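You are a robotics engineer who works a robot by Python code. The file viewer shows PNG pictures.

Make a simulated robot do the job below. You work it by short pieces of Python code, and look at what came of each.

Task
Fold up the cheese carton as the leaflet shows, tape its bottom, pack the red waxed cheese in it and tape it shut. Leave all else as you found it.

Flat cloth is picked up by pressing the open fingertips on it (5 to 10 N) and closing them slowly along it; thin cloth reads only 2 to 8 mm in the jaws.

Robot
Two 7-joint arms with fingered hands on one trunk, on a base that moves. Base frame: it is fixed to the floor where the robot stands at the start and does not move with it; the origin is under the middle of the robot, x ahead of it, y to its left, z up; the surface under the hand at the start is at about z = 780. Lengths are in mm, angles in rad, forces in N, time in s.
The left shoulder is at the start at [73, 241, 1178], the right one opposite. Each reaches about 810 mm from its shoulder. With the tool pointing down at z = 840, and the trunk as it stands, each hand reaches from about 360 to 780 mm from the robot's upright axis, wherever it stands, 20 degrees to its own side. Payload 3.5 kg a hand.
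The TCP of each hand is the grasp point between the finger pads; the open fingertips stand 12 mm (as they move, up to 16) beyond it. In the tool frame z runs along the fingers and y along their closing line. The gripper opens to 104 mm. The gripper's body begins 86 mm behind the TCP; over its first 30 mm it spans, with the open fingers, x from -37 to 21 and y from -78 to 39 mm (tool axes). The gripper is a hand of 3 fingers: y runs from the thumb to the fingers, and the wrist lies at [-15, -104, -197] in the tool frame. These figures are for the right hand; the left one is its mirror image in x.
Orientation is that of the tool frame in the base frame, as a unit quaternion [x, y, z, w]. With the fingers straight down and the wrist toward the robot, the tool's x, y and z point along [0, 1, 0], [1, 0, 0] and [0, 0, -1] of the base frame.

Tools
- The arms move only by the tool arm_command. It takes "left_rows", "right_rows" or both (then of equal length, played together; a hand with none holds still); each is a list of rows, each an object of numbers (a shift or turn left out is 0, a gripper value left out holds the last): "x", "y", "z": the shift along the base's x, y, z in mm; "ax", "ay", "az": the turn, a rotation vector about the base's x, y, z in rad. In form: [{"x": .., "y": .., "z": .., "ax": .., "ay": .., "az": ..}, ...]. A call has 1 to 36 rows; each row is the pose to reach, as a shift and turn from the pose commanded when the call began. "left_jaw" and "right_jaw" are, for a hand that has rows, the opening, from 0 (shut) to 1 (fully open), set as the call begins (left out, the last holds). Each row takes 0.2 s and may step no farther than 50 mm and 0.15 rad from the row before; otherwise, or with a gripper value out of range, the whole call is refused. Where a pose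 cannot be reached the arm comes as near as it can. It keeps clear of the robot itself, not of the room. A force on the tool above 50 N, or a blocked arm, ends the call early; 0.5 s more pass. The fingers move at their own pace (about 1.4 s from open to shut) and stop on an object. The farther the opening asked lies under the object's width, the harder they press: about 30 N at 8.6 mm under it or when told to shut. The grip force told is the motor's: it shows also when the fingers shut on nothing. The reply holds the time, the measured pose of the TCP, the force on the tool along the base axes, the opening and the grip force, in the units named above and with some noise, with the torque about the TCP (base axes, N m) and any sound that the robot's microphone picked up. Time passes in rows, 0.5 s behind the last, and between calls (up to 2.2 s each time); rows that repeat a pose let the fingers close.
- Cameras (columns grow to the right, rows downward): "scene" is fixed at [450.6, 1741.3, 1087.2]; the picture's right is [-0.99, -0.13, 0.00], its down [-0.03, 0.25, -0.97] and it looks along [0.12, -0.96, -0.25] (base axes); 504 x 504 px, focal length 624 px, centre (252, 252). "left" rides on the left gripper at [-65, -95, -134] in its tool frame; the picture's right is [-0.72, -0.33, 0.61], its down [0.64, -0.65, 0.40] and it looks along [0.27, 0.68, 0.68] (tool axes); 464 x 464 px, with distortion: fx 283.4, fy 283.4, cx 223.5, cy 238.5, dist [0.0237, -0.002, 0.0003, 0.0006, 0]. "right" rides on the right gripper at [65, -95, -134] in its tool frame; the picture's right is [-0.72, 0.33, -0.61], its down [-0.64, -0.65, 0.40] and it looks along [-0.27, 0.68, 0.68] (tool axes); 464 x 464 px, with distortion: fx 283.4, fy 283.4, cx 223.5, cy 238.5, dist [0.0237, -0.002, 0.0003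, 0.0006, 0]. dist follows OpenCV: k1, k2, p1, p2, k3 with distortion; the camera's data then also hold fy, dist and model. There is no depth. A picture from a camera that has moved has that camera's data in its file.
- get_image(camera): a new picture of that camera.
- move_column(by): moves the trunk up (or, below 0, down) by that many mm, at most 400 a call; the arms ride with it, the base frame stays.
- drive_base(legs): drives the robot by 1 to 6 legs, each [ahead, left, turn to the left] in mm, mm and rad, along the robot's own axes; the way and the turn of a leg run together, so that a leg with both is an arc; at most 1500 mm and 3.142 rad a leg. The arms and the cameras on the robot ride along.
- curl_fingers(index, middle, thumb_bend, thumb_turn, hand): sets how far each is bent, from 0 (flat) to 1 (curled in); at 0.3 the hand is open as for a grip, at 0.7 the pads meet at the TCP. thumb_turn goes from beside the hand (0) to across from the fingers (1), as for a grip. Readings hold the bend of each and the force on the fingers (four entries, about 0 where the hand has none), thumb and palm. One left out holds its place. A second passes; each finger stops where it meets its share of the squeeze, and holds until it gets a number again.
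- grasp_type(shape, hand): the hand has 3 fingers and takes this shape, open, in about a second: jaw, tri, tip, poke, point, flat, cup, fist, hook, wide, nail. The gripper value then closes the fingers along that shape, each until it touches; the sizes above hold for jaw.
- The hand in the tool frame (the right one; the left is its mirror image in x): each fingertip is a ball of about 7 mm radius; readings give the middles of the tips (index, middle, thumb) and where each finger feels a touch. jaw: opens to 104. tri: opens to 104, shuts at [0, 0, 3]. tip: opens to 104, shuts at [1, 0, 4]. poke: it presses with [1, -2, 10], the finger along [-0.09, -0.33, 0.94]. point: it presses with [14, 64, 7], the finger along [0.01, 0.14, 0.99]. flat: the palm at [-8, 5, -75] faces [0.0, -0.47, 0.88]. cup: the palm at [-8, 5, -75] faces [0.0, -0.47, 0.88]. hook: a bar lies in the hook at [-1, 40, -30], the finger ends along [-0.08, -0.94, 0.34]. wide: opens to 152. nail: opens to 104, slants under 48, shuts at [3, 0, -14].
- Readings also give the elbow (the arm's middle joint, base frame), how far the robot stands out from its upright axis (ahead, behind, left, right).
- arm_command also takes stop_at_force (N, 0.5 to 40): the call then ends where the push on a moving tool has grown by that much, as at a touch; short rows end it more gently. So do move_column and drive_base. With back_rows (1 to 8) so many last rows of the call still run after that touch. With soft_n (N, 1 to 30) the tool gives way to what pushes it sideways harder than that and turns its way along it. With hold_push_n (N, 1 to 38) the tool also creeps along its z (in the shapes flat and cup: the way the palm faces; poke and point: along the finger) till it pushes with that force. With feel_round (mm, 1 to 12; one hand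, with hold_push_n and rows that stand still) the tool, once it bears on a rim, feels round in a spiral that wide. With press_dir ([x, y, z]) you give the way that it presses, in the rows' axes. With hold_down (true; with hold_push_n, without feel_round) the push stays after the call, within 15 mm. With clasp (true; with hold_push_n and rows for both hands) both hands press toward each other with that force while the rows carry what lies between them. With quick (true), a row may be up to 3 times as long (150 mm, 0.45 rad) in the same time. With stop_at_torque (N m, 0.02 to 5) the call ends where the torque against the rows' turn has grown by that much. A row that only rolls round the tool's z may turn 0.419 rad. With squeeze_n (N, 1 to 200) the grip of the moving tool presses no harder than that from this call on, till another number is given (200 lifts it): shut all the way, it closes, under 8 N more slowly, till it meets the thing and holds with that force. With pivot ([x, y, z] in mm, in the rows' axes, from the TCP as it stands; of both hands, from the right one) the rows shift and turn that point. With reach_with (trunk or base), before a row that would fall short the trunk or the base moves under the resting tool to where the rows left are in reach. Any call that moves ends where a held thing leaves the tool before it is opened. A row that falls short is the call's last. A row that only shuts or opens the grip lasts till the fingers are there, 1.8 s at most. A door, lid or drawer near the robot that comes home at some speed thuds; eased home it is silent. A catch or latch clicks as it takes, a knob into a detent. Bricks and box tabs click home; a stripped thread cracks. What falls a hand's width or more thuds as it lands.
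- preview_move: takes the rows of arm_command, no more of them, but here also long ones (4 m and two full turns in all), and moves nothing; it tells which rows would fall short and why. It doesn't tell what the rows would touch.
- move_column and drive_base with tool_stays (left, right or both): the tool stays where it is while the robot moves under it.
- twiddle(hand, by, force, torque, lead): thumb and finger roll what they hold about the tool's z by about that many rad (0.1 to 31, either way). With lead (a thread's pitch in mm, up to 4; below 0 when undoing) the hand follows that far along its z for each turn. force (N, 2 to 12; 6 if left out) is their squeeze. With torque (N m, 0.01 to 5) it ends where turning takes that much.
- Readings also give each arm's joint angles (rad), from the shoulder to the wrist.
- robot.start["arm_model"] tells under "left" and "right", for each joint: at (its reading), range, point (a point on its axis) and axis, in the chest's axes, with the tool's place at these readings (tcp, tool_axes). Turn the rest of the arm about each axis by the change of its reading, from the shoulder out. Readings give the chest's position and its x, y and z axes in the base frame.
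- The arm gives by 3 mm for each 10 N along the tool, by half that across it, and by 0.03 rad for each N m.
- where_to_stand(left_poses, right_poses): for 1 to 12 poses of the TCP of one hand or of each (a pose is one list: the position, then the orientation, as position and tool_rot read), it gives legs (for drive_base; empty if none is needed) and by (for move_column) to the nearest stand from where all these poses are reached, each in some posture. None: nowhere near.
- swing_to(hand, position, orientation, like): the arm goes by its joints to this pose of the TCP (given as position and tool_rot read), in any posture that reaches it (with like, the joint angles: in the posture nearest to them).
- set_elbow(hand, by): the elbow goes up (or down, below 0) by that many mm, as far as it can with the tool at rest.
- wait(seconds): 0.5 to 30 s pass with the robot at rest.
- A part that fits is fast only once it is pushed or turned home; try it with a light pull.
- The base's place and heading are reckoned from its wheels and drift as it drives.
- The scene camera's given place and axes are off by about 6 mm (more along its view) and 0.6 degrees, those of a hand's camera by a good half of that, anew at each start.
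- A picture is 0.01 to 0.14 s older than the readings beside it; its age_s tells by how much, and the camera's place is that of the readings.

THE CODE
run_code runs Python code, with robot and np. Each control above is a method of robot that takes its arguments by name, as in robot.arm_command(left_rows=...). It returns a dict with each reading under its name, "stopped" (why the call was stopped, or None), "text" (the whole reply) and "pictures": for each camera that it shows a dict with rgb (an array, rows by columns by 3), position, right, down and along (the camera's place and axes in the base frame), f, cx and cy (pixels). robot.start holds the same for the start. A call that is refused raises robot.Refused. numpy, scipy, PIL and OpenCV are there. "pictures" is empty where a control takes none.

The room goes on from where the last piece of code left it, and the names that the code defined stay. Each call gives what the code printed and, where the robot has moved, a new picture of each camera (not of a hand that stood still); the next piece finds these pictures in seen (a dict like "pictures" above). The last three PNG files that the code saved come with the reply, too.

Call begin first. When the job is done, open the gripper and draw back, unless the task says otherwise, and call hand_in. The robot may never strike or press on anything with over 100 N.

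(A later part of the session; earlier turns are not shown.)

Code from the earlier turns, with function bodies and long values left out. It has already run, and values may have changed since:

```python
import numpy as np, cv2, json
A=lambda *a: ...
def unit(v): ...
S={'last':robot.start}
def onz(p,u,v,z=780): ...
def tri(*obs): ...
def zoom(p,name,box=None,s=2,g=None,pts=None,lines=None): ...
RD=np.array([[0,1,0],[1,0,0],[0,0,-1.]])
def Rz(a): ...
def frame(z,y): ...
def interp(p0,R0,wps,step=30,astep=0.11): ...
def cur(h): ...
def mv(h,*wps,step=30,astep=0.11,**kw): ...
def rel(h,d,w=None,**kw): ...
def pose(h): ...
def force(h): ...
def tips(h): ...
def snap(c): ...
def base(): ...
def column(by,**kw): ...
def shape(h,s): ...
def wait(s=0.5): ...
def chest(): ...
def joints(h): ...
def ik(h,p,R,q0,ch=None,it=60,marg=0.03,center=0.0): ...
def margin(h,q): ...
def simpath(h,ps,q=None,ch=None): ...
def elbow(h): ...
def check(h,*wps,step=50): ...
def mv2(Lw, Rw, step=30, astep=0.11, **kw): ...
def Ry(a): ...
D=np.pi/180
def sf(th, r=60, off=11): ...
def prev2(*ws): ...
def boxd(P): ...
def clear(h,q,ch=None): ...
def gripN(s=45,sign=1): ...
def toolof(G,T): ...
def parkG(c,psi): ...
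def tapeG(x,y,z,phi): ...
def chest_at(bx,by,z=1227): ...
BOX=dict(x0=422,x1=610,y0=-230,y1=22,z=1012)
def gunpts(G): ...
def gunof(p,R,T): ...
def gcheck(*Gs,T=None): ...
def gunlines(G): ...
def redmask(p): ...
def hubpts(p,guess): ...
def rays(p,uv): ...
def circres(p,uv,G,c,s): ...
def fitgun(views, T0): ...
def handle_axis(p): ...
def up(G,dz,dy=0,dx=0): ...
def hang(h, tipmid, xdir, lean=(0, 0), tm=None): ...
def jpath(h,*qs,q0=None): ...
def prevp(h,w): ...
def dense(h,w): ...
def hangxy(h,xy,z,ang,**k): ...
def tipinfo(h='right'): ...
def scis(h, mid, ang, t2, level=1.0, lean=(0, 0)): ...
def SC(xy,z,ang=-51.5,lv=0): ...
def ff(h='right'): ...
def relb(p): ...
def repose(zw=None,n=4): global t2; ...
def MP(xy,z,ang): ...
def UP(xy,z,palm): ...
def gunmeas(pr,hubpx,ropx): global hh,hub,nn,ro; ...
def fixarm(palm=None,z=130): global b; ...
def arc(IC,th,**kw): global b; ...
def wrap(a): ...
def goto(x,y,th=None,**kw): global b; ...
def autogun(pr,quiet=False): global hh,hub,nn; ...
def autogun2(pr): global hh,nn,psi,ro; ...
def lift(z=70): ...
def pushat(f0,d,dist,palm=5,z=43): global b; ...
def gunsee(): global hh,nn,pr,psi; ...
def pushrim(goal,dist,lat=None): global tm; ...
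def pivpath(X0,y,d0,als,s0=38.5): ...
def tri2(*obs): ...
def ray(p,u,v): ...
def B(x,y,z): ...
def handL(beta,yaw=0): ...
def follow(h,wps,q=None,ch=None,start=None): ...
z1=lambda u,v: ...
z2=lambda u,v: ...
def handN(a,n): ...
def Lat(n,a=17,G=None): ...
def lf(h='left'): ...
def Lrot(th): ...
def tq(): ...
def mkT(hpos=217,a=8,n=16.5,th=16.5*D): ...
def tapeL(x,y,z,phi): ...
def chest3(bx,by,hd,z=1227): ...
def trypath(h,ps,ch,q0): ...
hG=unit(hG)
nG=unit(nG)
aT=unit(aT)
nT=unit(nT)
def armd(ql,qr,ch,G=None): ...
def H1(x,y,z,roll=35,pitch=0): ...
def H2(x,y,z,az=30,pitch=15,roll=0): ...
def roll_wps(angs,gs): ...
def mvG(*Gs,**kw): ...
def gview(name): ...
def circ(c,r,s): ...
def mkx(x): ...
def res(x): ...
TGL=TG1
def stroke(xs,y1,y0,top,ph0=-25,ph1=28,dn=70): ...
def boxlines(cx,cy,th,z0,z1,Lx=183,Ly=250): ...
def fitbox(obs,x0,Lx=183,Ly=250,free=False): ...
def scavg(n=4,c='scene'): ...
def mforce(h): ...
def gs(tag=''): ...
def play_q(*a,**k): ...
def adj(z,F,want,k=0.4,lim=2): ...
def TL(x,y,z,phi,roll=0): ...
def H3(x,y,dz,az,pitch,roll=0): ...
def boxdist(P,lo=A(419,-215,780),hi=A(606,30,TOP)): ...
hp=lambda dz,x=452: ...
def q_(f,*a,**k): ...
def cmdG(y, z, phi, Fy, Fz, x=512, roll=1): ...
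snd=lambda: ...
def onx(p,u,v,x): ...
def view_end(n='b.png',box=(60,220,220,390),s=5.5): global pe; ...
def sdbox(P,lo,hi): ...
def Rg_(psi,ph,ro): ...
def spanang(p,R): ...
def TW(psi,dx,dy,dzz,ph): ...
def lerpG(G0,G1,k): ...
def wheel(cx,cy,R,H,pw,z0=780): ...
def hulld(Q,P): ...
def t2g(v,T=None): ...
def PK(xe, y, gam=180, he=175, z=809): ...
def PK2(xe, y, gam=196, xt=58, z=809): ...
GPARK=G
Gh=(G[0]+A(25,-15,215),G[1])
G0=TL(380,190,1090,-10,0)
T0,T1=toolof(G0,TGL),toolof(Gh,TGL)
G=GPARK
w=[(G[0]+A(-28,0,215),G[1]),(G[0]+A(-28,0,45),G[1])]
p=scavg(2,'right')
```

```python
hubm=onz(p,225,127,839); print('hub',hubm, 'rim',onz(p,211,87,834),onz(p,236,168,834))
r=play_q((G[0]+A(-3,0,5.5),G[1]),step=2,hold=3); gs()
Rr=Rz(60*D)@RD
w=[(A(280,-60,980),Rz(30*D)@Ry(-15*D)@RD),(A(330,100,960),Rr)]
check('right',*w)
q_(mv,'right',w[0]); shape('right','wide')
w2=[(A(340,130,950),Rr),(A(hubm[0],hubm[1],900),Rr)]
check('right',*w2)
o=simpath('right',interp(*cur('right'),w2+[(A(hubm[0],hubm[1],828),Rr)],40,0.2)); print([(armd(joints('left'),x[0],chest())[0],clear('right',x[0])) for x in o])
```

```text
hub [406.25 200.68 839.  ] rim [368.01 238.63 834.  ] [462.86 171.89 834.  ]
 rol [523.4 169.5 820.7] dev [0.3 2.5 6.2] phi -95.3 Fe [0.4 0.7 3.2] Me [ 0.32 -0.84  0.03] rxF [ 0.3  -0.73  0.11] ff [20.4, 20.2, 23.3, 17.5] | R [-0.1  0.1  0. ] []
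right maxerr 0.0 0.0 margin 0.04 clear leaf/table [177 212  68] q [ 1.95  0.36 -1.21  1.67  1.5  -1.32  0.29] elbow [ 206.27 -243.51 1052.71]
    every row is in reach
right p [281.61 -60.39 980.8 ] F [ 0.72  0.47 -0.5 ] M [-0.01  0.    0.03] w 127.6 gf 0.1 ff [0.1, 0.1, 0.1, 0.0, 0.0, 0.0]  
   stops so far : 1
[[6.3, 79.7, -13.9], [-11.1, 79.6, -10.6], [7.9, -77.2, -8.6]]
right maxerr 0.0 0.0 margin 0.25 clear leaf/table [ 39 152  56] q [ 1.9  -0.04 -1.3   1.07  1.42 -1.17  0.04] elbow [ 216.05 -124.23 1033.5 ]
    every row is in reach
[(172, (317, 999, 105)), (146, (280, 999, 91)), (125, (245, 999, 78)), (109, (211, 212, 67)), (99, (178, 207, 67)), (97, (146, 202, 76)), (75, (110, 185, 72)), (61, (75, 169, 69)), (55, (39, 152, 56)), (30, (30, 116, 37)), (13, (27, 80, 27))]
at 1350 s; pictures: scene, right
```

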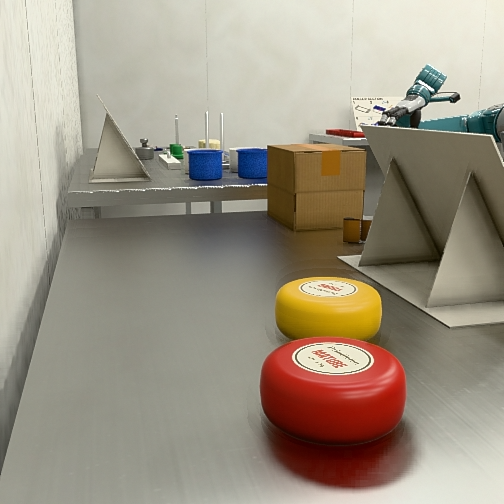

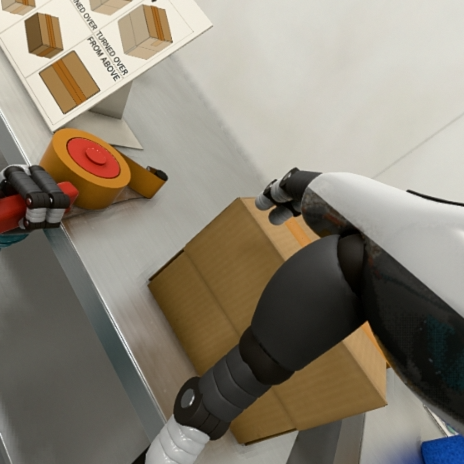

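```python
p1=p; p2=scavg(2,'right'); zoom(p2,'a.png',box=(0,100,200,260),s=4.5,g=10)
print(tri((p1,225,126.5),(p2,96,155)),onz(p2,96,155,839),S['last']['right_fingertips'])
q_(mv,'right',w2[0],(A(hubm[0]-8,hubm[1]-8,905),Rr),hold=2); print(tips('right'))
p3=scavg(2,'right'); zoom(p3,'b.png',s=2,g=20,pts=[hubm])
```

```text
(array([410.87, 203.25, 838.22]), [2.4, 2.4]) [412.34 201.38 839.  ] [[6.3, 79.7, -13.9], [-11.1, 79.6, -10.6], [7.9, -77.2, -8.6]]
[[434.89 265.65 920.37]
 [449.5  258.35 918.61]
 [355.32 119.99 921.27]]
at 1353 s; pictures: scene, right, a.png, b.png
```

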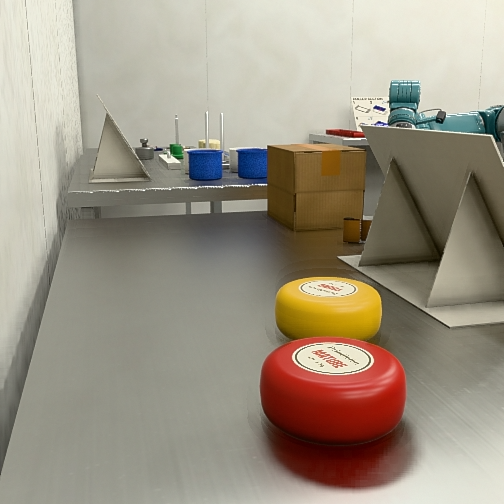

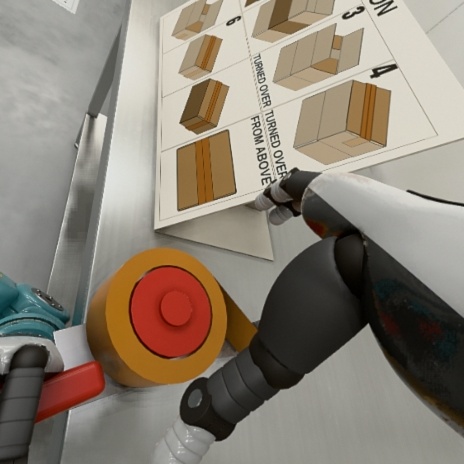

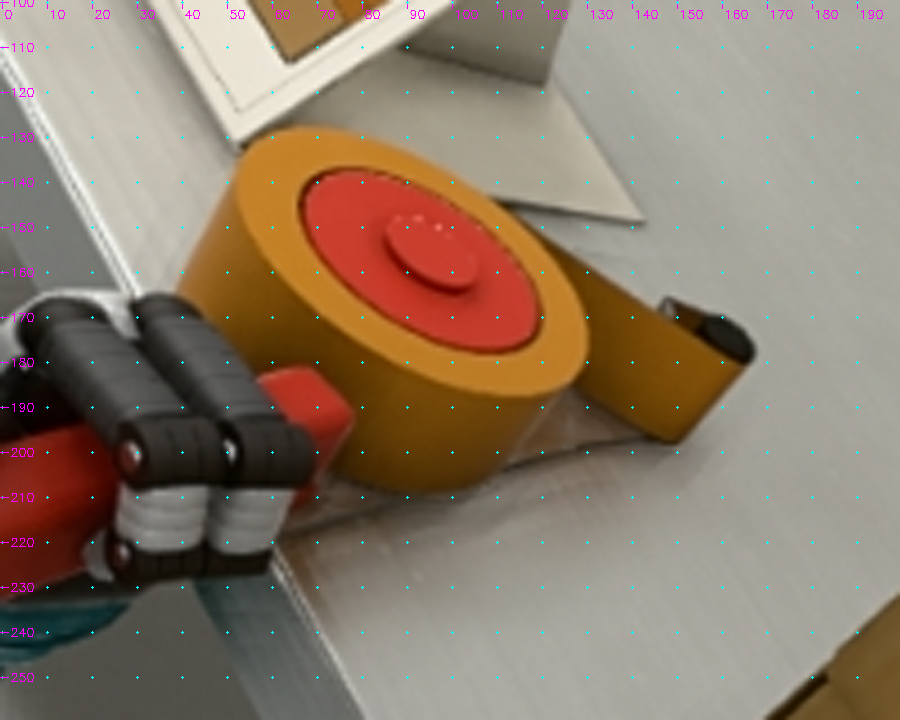

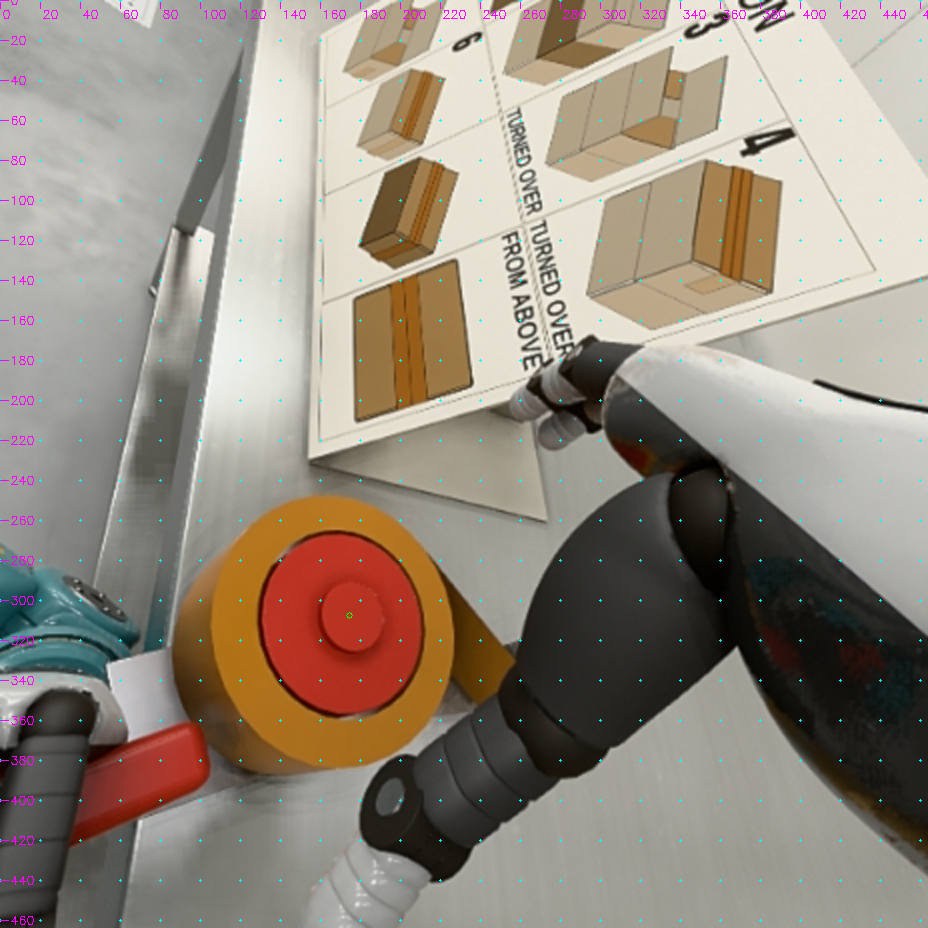

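```python
HUB=A(408,200)
q_(mv,'right',(A(*HUB,880),Rr)); r=q_(mv,'right',(A(*HUB,824),Rr),step=8,stop_at_force=4); ff(); print(pose('right')[0],tips('right'))
r=q_(mv,'right',cur('right'),jaw=0,hold=8,squeeze_n=10); ff(); print(S['last']['right_gripper_width'],S['last']['right_gripper_force'],tips('right')); gs()
```

```text
ff [0.0, 0.0, 0.1, 0.0, 0.0, 0.1] F [ 0.2 -0.5  0.8] tipsW [[443.6, 273.9, 839.2], [458.1, 266.6, 837.5]] {}
[407.08 200.66 824.2 ] [[443.55 273.92 839.23]
 [458.15 266.6  837.47]
 [363.69 128.42 839.8 ]]
ff [7.0, 3.5, 0.0, 0.0, 11.5, 0.0] F [-0.4 -1.1  3.6] tipsW [[434.0, 255.4, 823.0], [446.1, 243.3, 821.4]] {'right_touch': [[7.6, 51.4, -7.7], [-9.8, 50.8, 4.2], [-0.3, -54.3, -9.5]]}
103.6 9.2 [[433.96 255.41 823.  ]
 [446.08 243.28 821.44]
 [376.84 146.54 825.22]]
 rol [523.2 169.1 819.8] dev [0.  2.1 5.3] phi -95.0 Fe [-0.   0.6  3. ] Me [ 0.3  -0.76  0.05] rxF [ 0.27 -0.67  0.13] ff [20.2, 20.1, 23.6, 17.5] | R [-0.1 -0.4  1.5] []
at 1360 s; pictures: scene, right
```

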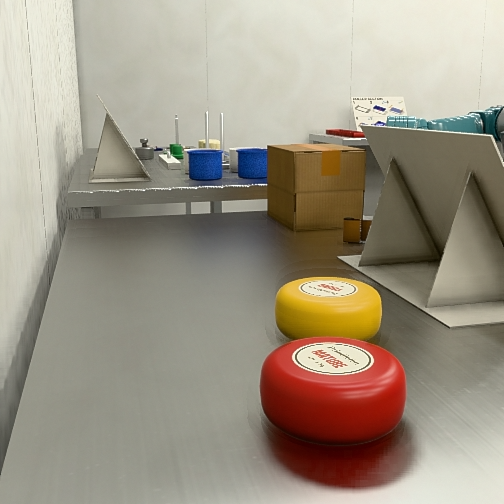

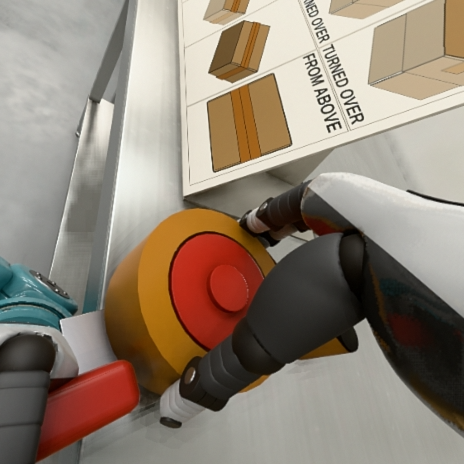

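```python
q_(rel,'right',[0,0,-2],hold=2); ff()
REG=dict(left=cur('left'),leftm=pose('left'),right=cur('right'),ql=joints('left'),qr=joints('right'),base=base(),chest=chest(),picL=scavg(2,'left'),picR=scavg(2,'right'))
r=mv('left',cur('left'),jaw=1,hold=9,squeeze_n=200); lf(); ff()
p=snap('right'); zoom(p,'a.png',s=2)
```

```text
ff [7.2, 3.5, 0.0, 0.0, 11.9, 0.0] F [-0.6 -1.3  5.6] tipsW [[433.9, 255.4, 822.9], [446.0, 243.3, 821.4]] {'right_touch': [[7.0, 51.4, -8.0], [-10.0, 50.9, 3.9], [-0.7, -54.5, -9.6]]}
left p [299.49  80.34 837.2 ] F [-0.14  1.37 -0.27] M [0.06 0.03 0.03] w 40.1 gf 0.1 ff [0.1, 0.0, 0.0, 0.1, 0.7, 1.3] touch [None, None, array([277.91, 139.45, 808.5 ])]
   stops so far : 1
left ff [0.1, 0.0, 0.0, 0.1, 0.7, 1.3] F [-0.7  2.4 -0.3] M [0.06 0.03 0.03] tips(x,a,n) [[-8.2, 53.0, 38.8], [10.1, 58.9, 42.7], [-49.9, 54.4, 10.0]] touch [None, None, [-23.1, -2.7, 12.7]] w 40.1
ff [7.5, 3.3, 0.1, 0.1, 11.3, 0.0] F [-0.2 -2.2  5.3] tipsW [[434.0, 255.7, 822.8], [446.2, 243.6, 821.3]] {'right_touch': [[7.2, 50.4, -9.1], [-10.2, 50.2, 3.7], [0.2, -54.0, -10.8]]}
at 1364 s; pictures: scene, left, a.png
```

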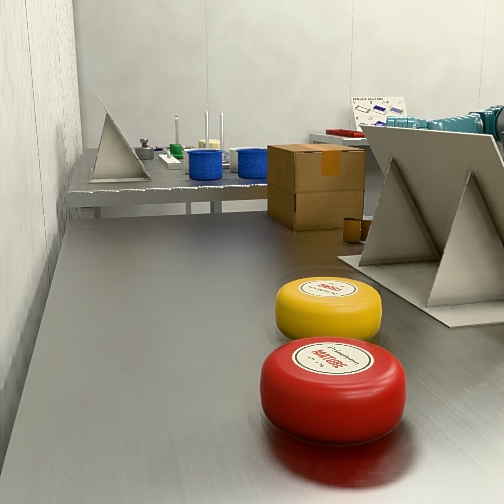

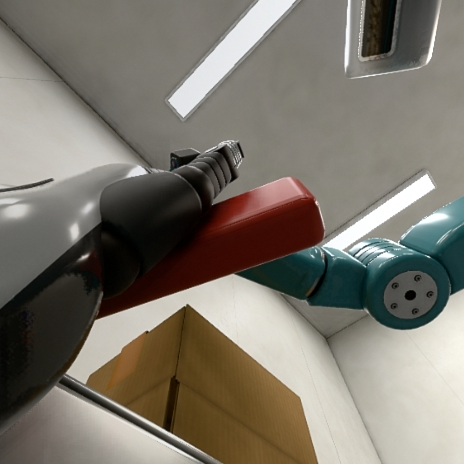

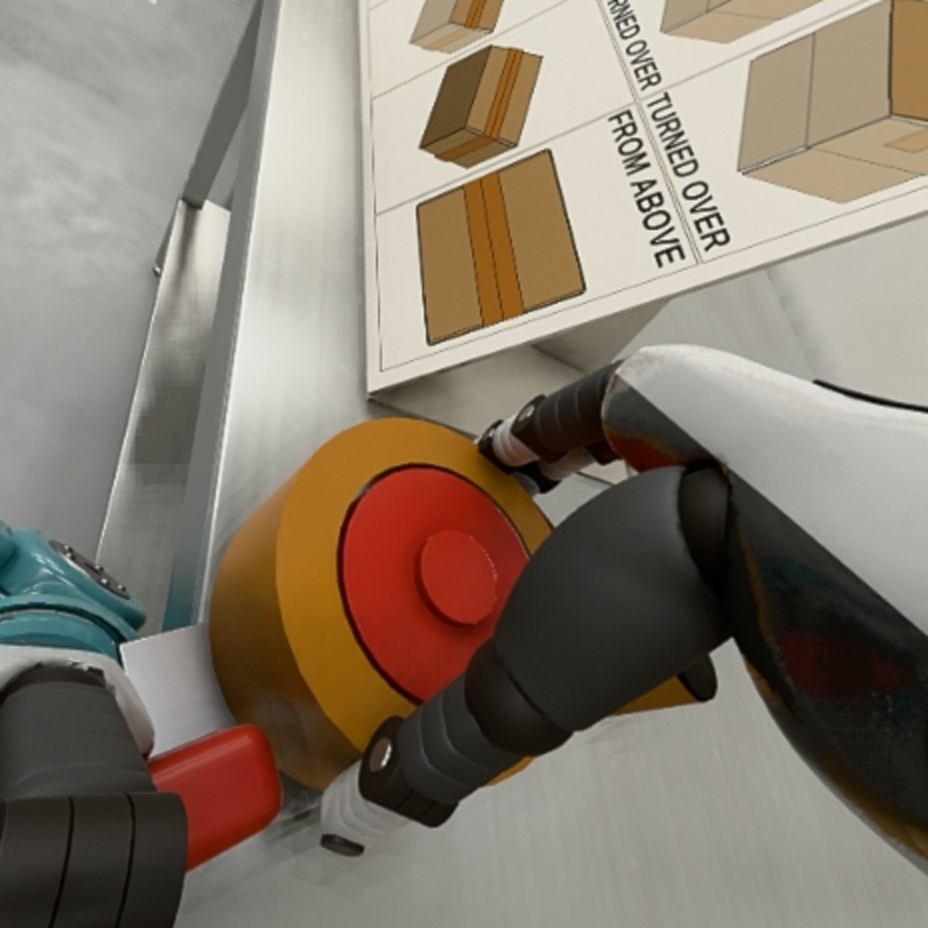

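```python
hW=G[1]@hG; nW=G[1]@nG; pL,RL=cur('left')
REG['open']=pose('left')
w=[(pL-nW*8,RL),(pL-nW*16+hW*25,RL),(pL-nW*60+hW*45,RL),(pL-nW*100+hW*100,RL)]; REG['out']=w
check('left',*w)
for x in w:
    r=q_(mv,'left',x,step=8,stop_at_force=5); print(np.round(force('left'),1),S['last']['left_finger forces'],np.round(force('right'),1))
    if r['stopped']: break
p=snap('right'); zoom(p,'a.png',s=2)
```

```text
left maxerr 0.0 0.0 margin 0.41 clear leaf/table [ 106 -176  128] q [ 0.4   0.43 -0.66  1.55 -0.01  1.47  1.01] elbow [-36.59 426.79 743.6 ]
    every row is in reach
[-0.5  0.3 -0.2] [0.1, 0.0, 0.0, 0.0, 0.1, 0.0] [-0.1 -1.3  5.8]
[ 0.6 -0.2  0.9] [0.0, 0.0, 0.0, 0.0, 0.0, 0.0] [-0.4 -2.2  5.3]
[1.  1.1 0. ] [0.0, 0.1, 0.1, 0.0, 0.0, 0.1] [-0.3 -0.6  5.6]
[-0.2  0.4  0.5] [0.0, 0.0, 0.1, 0.0, 0.0, 0.1] [ 0.3 -0.2  4.9]
at 1372 s; pictures: scene, left, a.png
```

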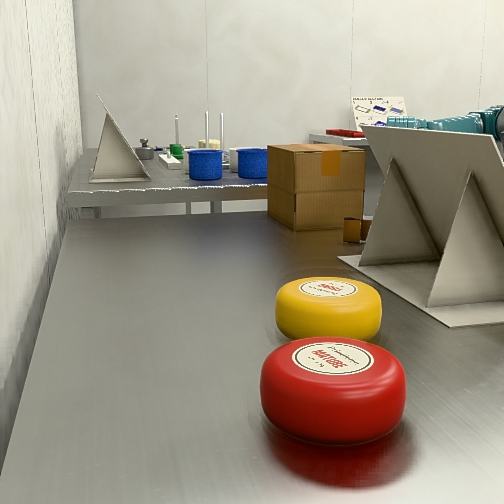

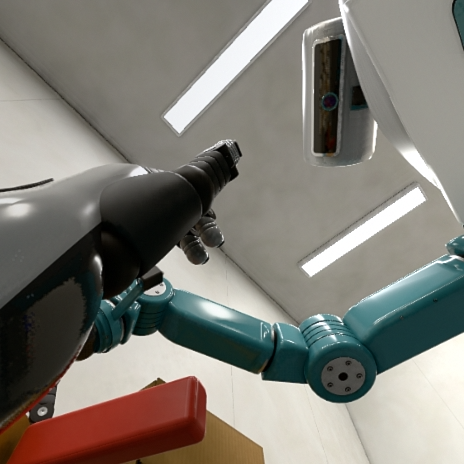

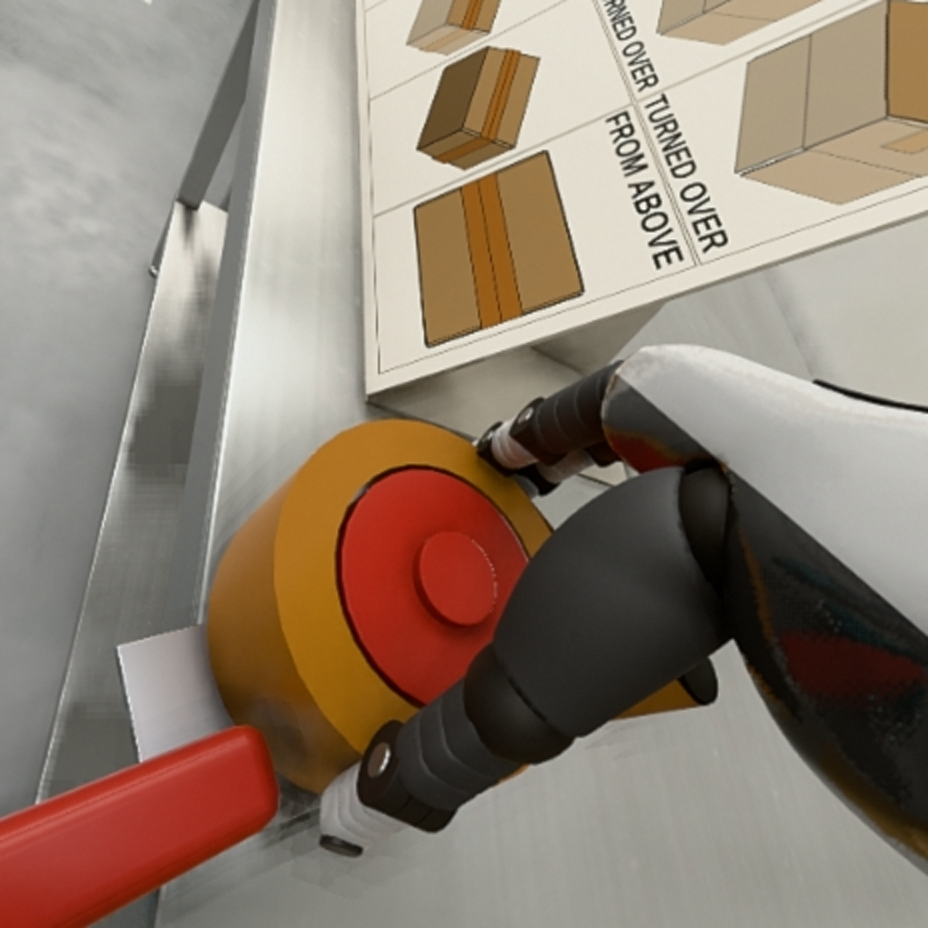

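```python
pL,RL=cur('left')
RLn=frame(unit(A(1,-0.45,0.1)),A(-0.4,-0.9,0))
print(np.round(RL,2),np.round(RLn,2))
w=[(A(150,230,950),RL),(A(230,300,1010),lerpG((pL,RL),(pL,toolof(TL(0,0,0,-10),TGL)[1]),0.8)[1])]
check('left',*w)
q_(mv,'left',*w)
q_(column,130,tool_stays='right'); print(chest()[0],pose('right')[0],pose('left')[0],np.round(force('right'),1))
BOX.update(x0=424,x1=611,y0=-226,y1=28,z=975)
for bx in(-120,-50):
    ch=chest3(bx,80,0,chest()[0][2])
    o=trypath('right',[(A(x,y,822),Rz(a*D)@RD) for x,y,a in((408,200,60),(480,195,55),(560,190,48),(620,190,45))],ch,joints('right'))
    print(bx,[(int(x[1]+100*x[2]),round(margin('right',x[0]),2),clear('right',x[0],ch)) for x in o])
```

```text
[[ 1.    0.05 -0.03]
 [-0.05  0.4  -0.91]
 [-0.04  0.91  0.41]] [[-0.08 -0.41  0.91]
 [ 0.04 -0.91 -0.41]
 [ 1.   -0.    0.09]]
left maxerr 22.8 0.057 margin 0.03 clear leaf/table [181 999 283] q [-0.4   1.05  0.53  2.48  1.04  0.12  1.54] elbow [-155.47  587.09  903.03]
    left hand would fall short: row 4 (row 4: joint 4 at its end (1 is at the shoulder); short by 27.0 mm and 0.279 rad; the last pose is in reach with the trunk moved by 50.0 mm; with reach_with the robot looks for a place from which the rows are in reach)
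[-148.19   78.   1139.3 ] [408.37 201.23 825.4 ] [ 213.34  283.23 1106.5 ] [1.  0.7 5.6]
-120 [(0, 0.46, (27, 74, 35)), (0, 0.33, (49, 74, 8)), (45, 0.22, (61, 58, -7)), (111, 0.03, (81, 36, -25))]
-50 [(0, 0.53, (27, 74, 24)), (0, 0.47, (49, 74, -7)), (0, 0.33, (57, 74, -7)), (15, 0.09, (69, 70, 5))]
at 1378 s; pictures: scene, left
```

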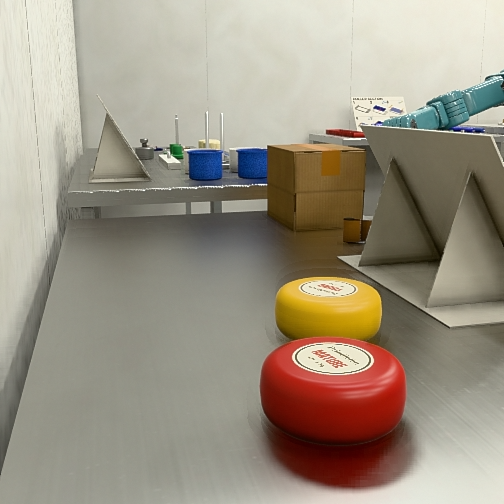

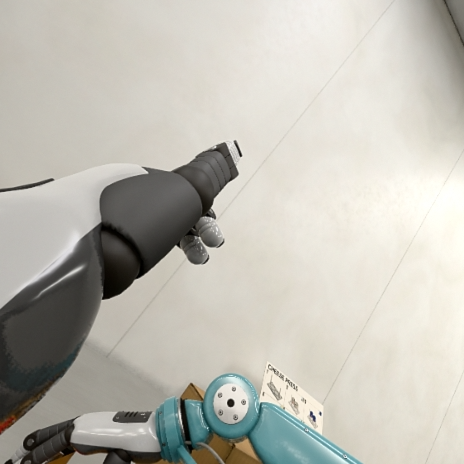

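```python
print(joints('right'),elbow('right'),joints('left'),elbow('left'))
for bx,by,hd,z in((-80,80,0,1200),(-80,250,0,1200),(-60,300,0,1200),(-60,300,0,1250),(-60,380,0,1200),(-60,300,-15,1200)):
    ch=chest3(bx,by,hd*D,z)
    o=trypath('right',[(A(x,y,822),Rz(a*D)@RD) for x,y,a in((408,200,60),(480,195,50),(550,190,42),(600,190,38))],ch,joints('right'))
    print((bx,by,hd,z),[(int(x[1]+100*x[2]),round(margin('right',x[0]),2),clear('right',x[0],ch)[2]) for x in o],np.round(o[-1][3][3]))
```

```text
[ 1.48 -0.24 -1.36  0.52  1.44 -0.85 -0.4 ] [ 149.32  -64.91 1059.8 ] [-0.17  0.87  0.09  2.39  0.75  0.25  1.43] [-166.81  547.48  943.  ]
(-80, 80, 0, 1200) [(0, 0.46, 37), (0, 0.33, 14), (47, 0.03, 4), (92, 0.25, -16)] [ 265.  -88. 1103.]
(-80, 250, 0, 1200) [(0, 0.84, 42), (0, 0.84, 16), (0, 0.67, 10), (0, 0.41, 31)] [ 268.   32. 1088.]
(-60, 300, 0, 1200) [(0, 0.71, 44), (0, 0.97, 17), (0, 0.85, 8), (0, 0.68, 18)] [ 274.    3. 1067.]
(-60, 300, 0, 1250) [(0, 0.89, 44), (0, 0.92, 23), (0, 0.73, 22), (0, 0.17, 39)] [ 270.   87. 1129.]
(-60, 380, 0, 1200) [(0, 0.71, 44), (0, 0.97, 23), (0, 1.01, 17), (0, 0.83, 27)] [ 262.   39. 1069.]
(-60, 300, -15, 1200) [(0, 0.74, 44), (0, 0.58, 23), (0, 0.31, 28), (52, 0.05, 34)] [ 226.   99. 1102.]
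at 1378 s; pictures: none, as the robot has not moved
```

```python
q_(goto,-80,320,0,tool_stays='right'); print(base(),pose('right')[0],np.round(force('right'),1))
q_(column,85,tool_stays='right'); print(chest()[0],pose('right')[0],np.round(force('right'),1),S['last']['right_gripper_width'])
pR,RR=pose('right')
w=[(A(480,197,pR[2]+1),Rz(52*D)@RD),(A(590,195,pR[2]+1),Rz(45*D)@RD)]
check('right',*w)
p=snap('right'); zoom(p,'a.png',s=2)
```

```text
[-81.94 321.79  -0.  ] [406.57 203.76 826.5 ] [3.2 1.4 7.1]
[ -42.09  321.59 1224.  ] [406.96 203.93 826.9 ] [ 0.3 -0.6  2.4] 103.7
right maxerr 0.5 0.001 margin 0.16 clear leaf/table [31 79 26] q [ 1.3   0.03 -1.1   0.2   1.57 -0.8  -0.91] elbow [ 262.82   96.41 1119.64]
    every row is in reach
at 1386 s; pictures: scene, right, left, a.png
```

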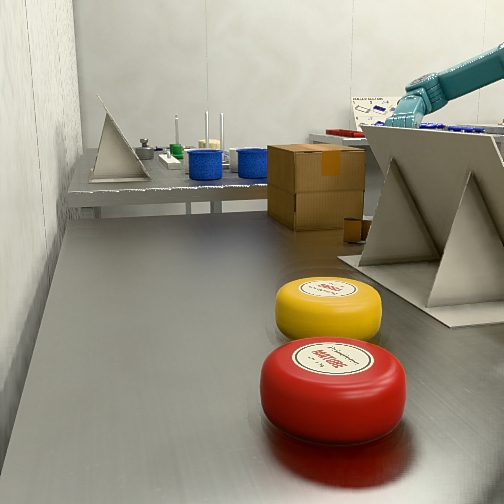

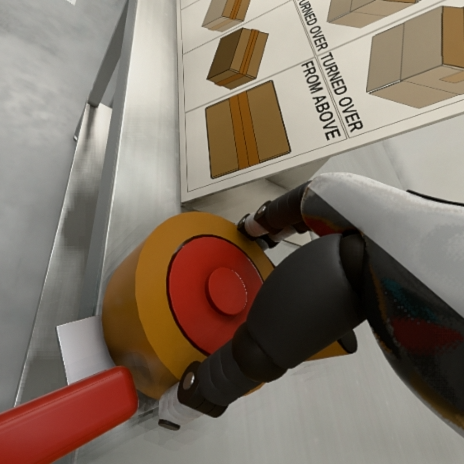

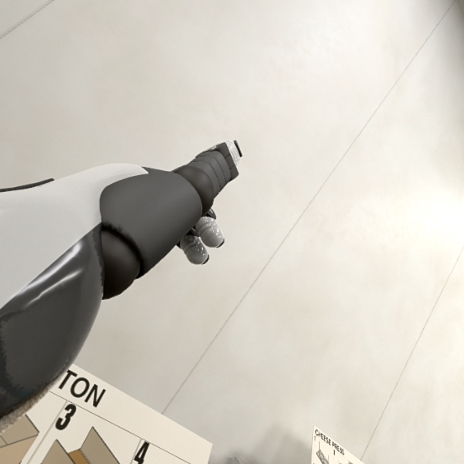

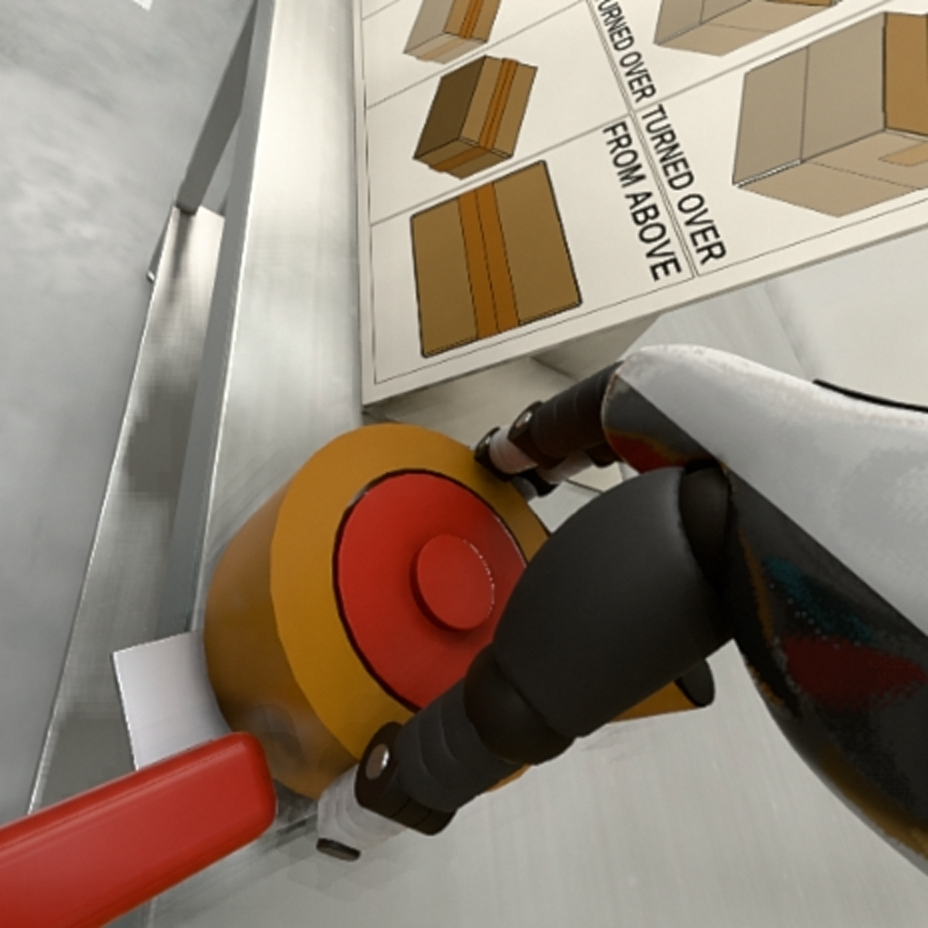

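```python
w=[(A(480,198,pR[2]),Rz(53*D)@RD),(A(565,196,pR[2]),Rz(48*D)@RD)]
for x in w:
    r=q_(mv,'right',x,step=8,stop_at_force=8,hold=2); print(np.round(mforce('right'),1),S['last']['right_finger forces'],S['last']['right_gripper_width'],pose('right')[0])
    if r['stopped']: break
p=snap('right'); zoom(p,'a.png',s=2)
```

```text
[-3.4  0.   5. ] [10.3, 2.2, 0.0, 0.0, 12.5, 0.1] 103.2 [477.35 197.82 826.5 ]
[-2.2 -0.1  2.3] [6.7, 3.7, 0.1, 0.0, 10.7, 0.0] 103.1 [563.28 195.75 826.2 ]
at 1393 s; pictures: scene, right, a.png
```

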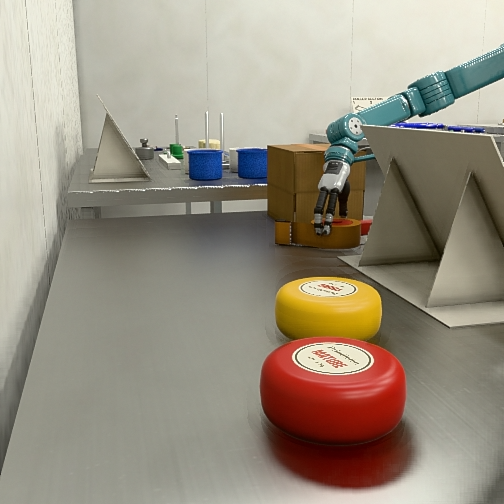

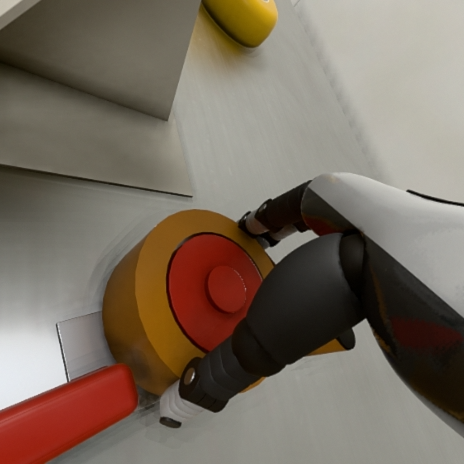

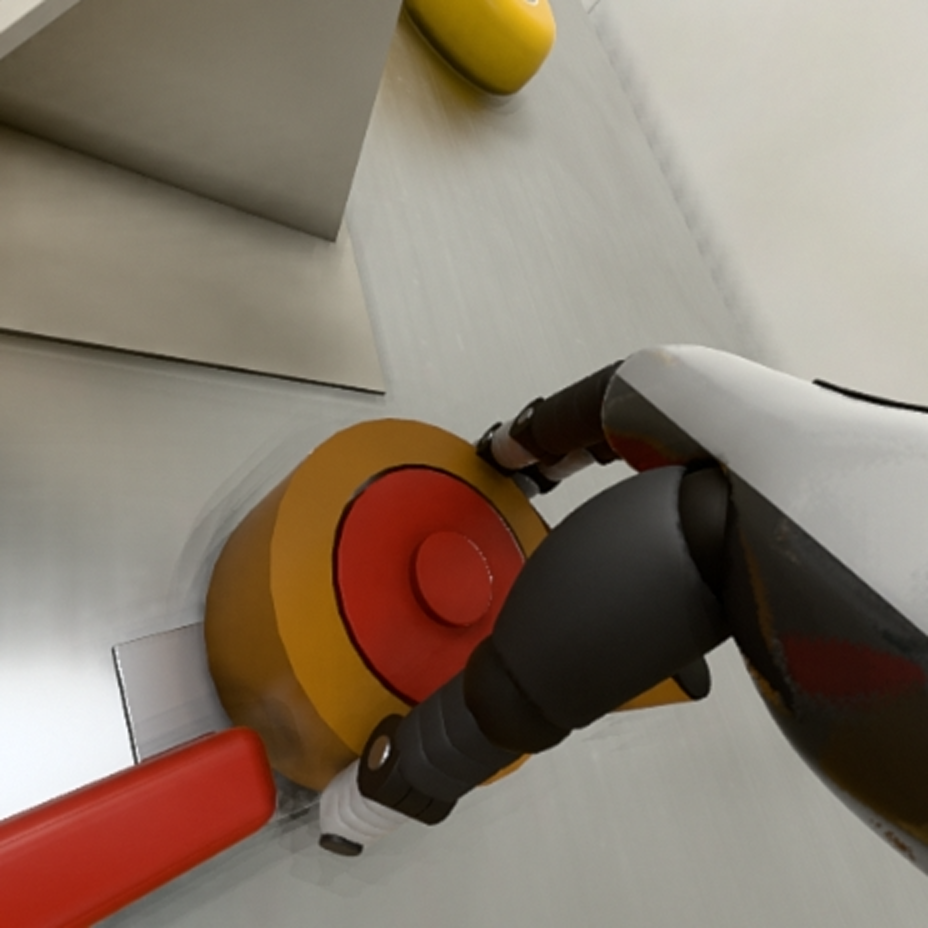

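```python
q_(mv,'right',cur('right'),jaw=0.92,hold=6); ff()
pR,RR=cur('right')
q_(mv,'right',(pR+A(0,0,70),RR),step=10); 
w=[(A(480,170,1020),Rz(30*D)@RD),(A(400,120,1070),Ry(-25*D)@RD)]
check('right',*w); q_(mv,'right',*w)
GUNPARK=dict(hub=A(563,196),yaw=48,z=826)
wl=(A(330,520,1120),Ry(-25*D)@RD); check('left',wl); print(pose('left')[0])
```

```text
ff [0.0, 0.0, 0.1, 0.1, 0.0, 0.1] F [0.3 0.1 0.2] tipsW [[609.9, 256.0, 835.1], [623.3, 245.7, 833.5]] {}
right maxerr 0.0 0.0 margin 0.05 clear leaf/table [ 60 180 103] q [ 1.38  1.03 -1.32  2.46  0.4  -1.48  1.4 ] elbow [ 148.73 -163.78 1176.9 ]
    every row is in reach
left maxerr 51.6 0.104 margin 0.03 clear leaf/table [147 352 490] q [ 1.91  1.   -1.55  2.48  0.83 -1.53  1.49] elbow [ 159.94  799.79 1266.87]
    left hand would fall short: row 2, 3, 4 (row 2: joint 4 at its end (1 is at the shoulder); short by 13.0 mm and 0.279 rad; the last pose is in reach with the trunk moved by 150.0 mm; with reach_with the robot looks for a place from which the rows are in reach)
[ 345.3  527.9 1192.3]
at 1401 s; pictures: scene, right
```

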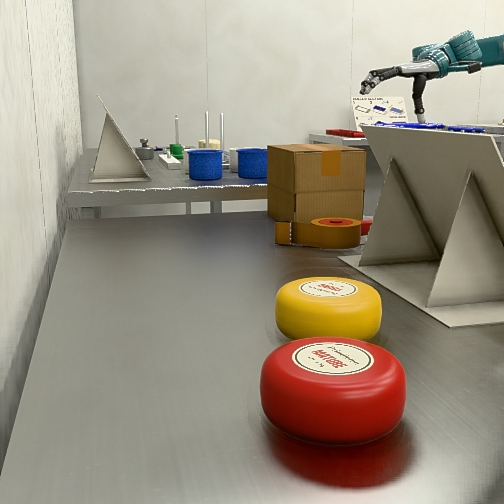

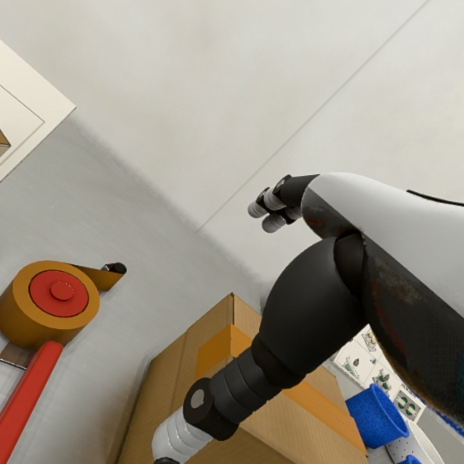

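```python
q_(goto,-190,320,0); q_(goto,-190,-95,0); print(base(),pose('left')[0],pose('right')[0])
shape('right','flat'); shape('left','flat')
q_(wait,1); print(S['last']['right_fingertips'],S['last']['left_fingertips'],S['last']['right_bend'])
def flatR(h,th,toe=10):
    sg=1 if h=='right' else -1     # palm faces +y for the right hand
    d=A(np.cos(th*D),0,-np.sin(th*D)); n=A(0,sg,0)
    a=d*np.cos(toe*D)+n*np.sin(toe*D); nn=n*np.cos(toe*D)-d*np.sin(toe*D)
    Bw=np.array([a,nn,np.cross(a,nn)]).T; Bt=np.array([unit(aT),unit(nT),np.cross(unit(aT),unit(nT))]).T
    return Bw@Bt.T
print(np.round(flatR('right',0),2),np.round(flatR('left',0),2))
```

```text
[-189.87  -91.01    0.  ] [ 238.83  113.34 1192.6 ] [ 290.09 -297.27 1070.3 ]
right p [ 291.05 -297.01 1068.1 ] F [ 0.32 -0.55  0.  ] M [-0.03  0.01  0.01] w 96.1 gf 0.0 ff [0.1, 0.1, 0.1, 0.0, 0.0, 0.1]  
   stops so far : 1
[[10.4, 93.5, -21.5], [-11.5, 102.2, -16.2], [55.3, 46.8, -44.1]]
left p [ 237.44  111.42 1192.2 ] F [ 0.45 -0.5   0.  ] M [-0.01  0.03 -0.01] w 95.8 gf 0.2 ff [0.0, 0.1, 0.1, 0.0, 0.1, 0.1]  
   stops so far : 1
[[-11.7, 93.8, -21.4], [9.9, 100.6, -15.2], [-41.8, 54.7, -45.9]]
[[12.2, 95.5, -24.4], [-10.7, 106.3, -20.1], [40.1, 57.1, -46.8]] [[-12.6, 95.5, -24.8], [11.2, 100.5, -13.6], [-40.9, 56.3, -47.0]] [0.0, 0.0, 0.7, 0.0]
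[[ 0.    0.95  0.31]
 [ 0.   -0.31  0.95]
 [ 1.    0.    0.  ]] [[ 0.    0.95  0.31]
 [ 0.    0.31 -0.95]
 [-1.    0.    0.  ]]
at 1408 s; pictures: scene, right, left
```

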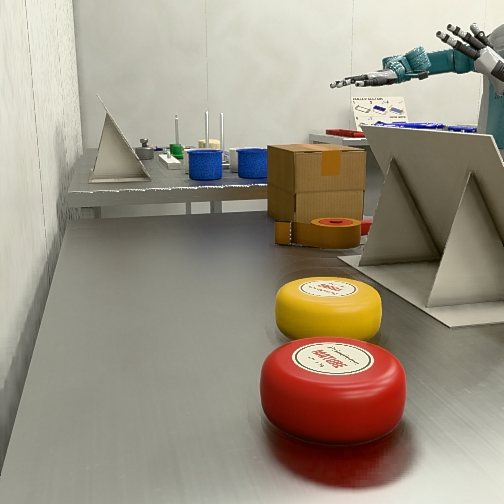

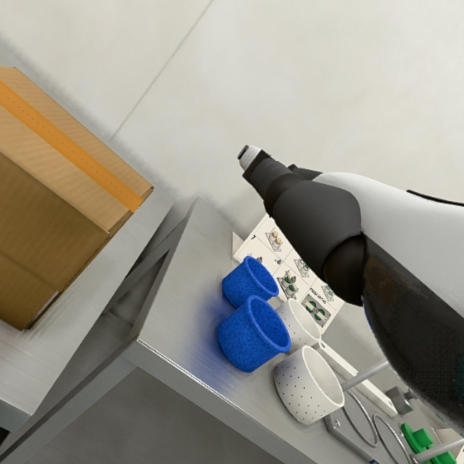

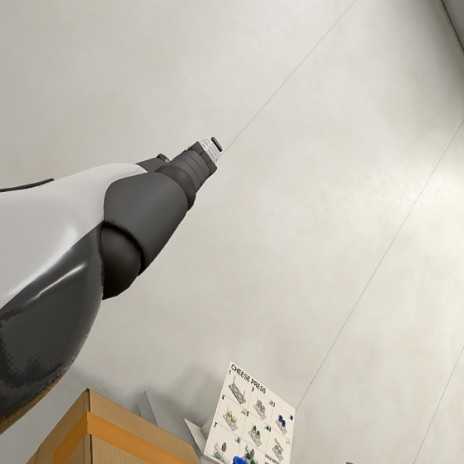

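```python
CPT={'right':A(0.7,101,-22)+8*nT,'left':A(-0.7,99,-20)+8*nT}
def FH(h,c,half,th,toe=7):
    R=flatR(h,th,toe); sg=-1 if h=='right' else 1
    return A(c)+A(0,sg*half,0)-R@CPT[h],R
c0=A(430,-99,1000)
wl,wr=FH('left',c0,200,15),FH('right',c0,200,15)
check('left',wl); check('right',wr)
for bx in(-190,-130):
  for z in (1224,1160):
    ch=chest3(bx,-95,0,z)
    for h in('left','right'):
        q0=ik(h,*(wl if h=='left' else wr),joints(h),ch,center=0.2)[0]
        o=trypath(h,[FH(h,c,125,th) for c,th in(([518,-99,920],0),([518,-99,975],0),([518,-99,975],45),([518,-99,975],90),([518,-99,872],90),([518,-99,872],0),([518,-99,833],90))],ch,q0)
        print(bx,z,h,[(int(x[1]+100*x[2]),round(margin(h,x[0]),2)) for x in o])
```

```text
left maxerr 0.0 0.0 margin 0.24 clear leaf/table [202 201 106] q [ 0.23  0.51 -0.19  2.    0.86 -0.64  1.44] elbow [-69.63 289.67 965.41]
    every row is in reach
right maxerr 0.0 0.0 margin 0.09 clear leaf/table [554 201 105] q [ 0.44  0.9  -0.63  1.99  0.51 -0.33  2.14] elbow [ -45.99 -560.57 1044.44]
    every row is in reach
-190 1224 left [(0, 0.89), (0, 0.85), (0, 0.57), (52, 0.03), (68, 0.44), (0, 0.81), (67, 0.07)]
-190 1224 right [(0, 0.84), (0, 0.87), (0, 0.75), (53, 0.03), (69, 0.5), (0, 0.79), (67, 0.03)]
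-190 1160 left [(0, 0.8), (0, 0.69), (0, 0.56), (34, 0.1), (41, 0.37), (0, 0.85), (44, 0.46)]
-190 1160 right [(0, 0.87), (0, 0.8), (0, 0.68), (33, 0.11), (40, 0.42), (0, 0.85), (35, 0.06)]
-130 1224 left [(0, 0.91), (0, 0.75), (0, 0.54), (0, 0.27), (0, 0.33), (0, 0.86), (4, 0.13)]
-130 1224 right [(0, 0.86), (0, 0.81), (0, 0.71), (0, 0.33), (0, 0.34), (0, 0.83), (4, 0.16)]
-130 1160 left [(0, 0.71), (0, 0.56), (0, 0.46), (0, 0.2), (0, 0.42), (0, 0.85), (0, 0.53)]
-130 1160 right [(0, 0.7), (0, 0.55), (0, 0.56), (0, 0.24), (0, 0.45), (0, 0.86), (0, 0.55)]
at 1408 s; pictures: scene
```

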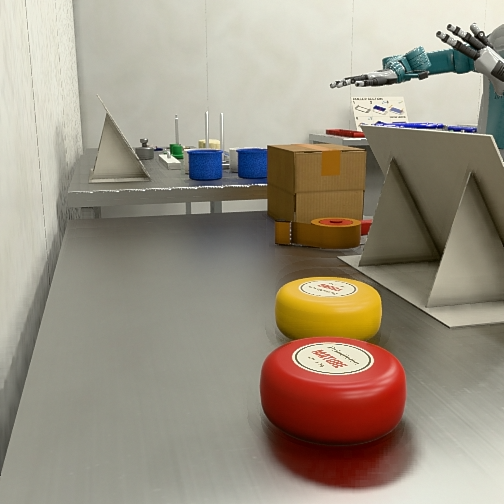

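```python
c0=A(400,-99,1000); wl,wr=FH('left',c0,200,15),FH('right',c0,200,15)
q_(mv2,[wl],[wr]); q_(column,-35,tool_stays='both'); q_(goto,-110,-97,0)
print(base(),chest()[0],joints('left'),joints('right'))
pl,pr=scavg(2,'left'),scavg(2,'right')
zoom(pl,'a.png',s=2,g=20,lines=boxlines(518,-99,0,780,972)); zoom(pr,'b.png',s=2,g=20,lines=boxlines(518,-99,0,780,972))
```

```text
[-112.43  -96.96   -0.01] [ -60.93  -98.38 1195.3 ] [ 0.17  0.56 -0.12  2.21  0.79 -0.73  1.58] [ 0.59  1.14 -0.82  2.2   0.07 -0.38  2.75]
at 1414 s; pictures: scene, right, left, a.png, b.png
```

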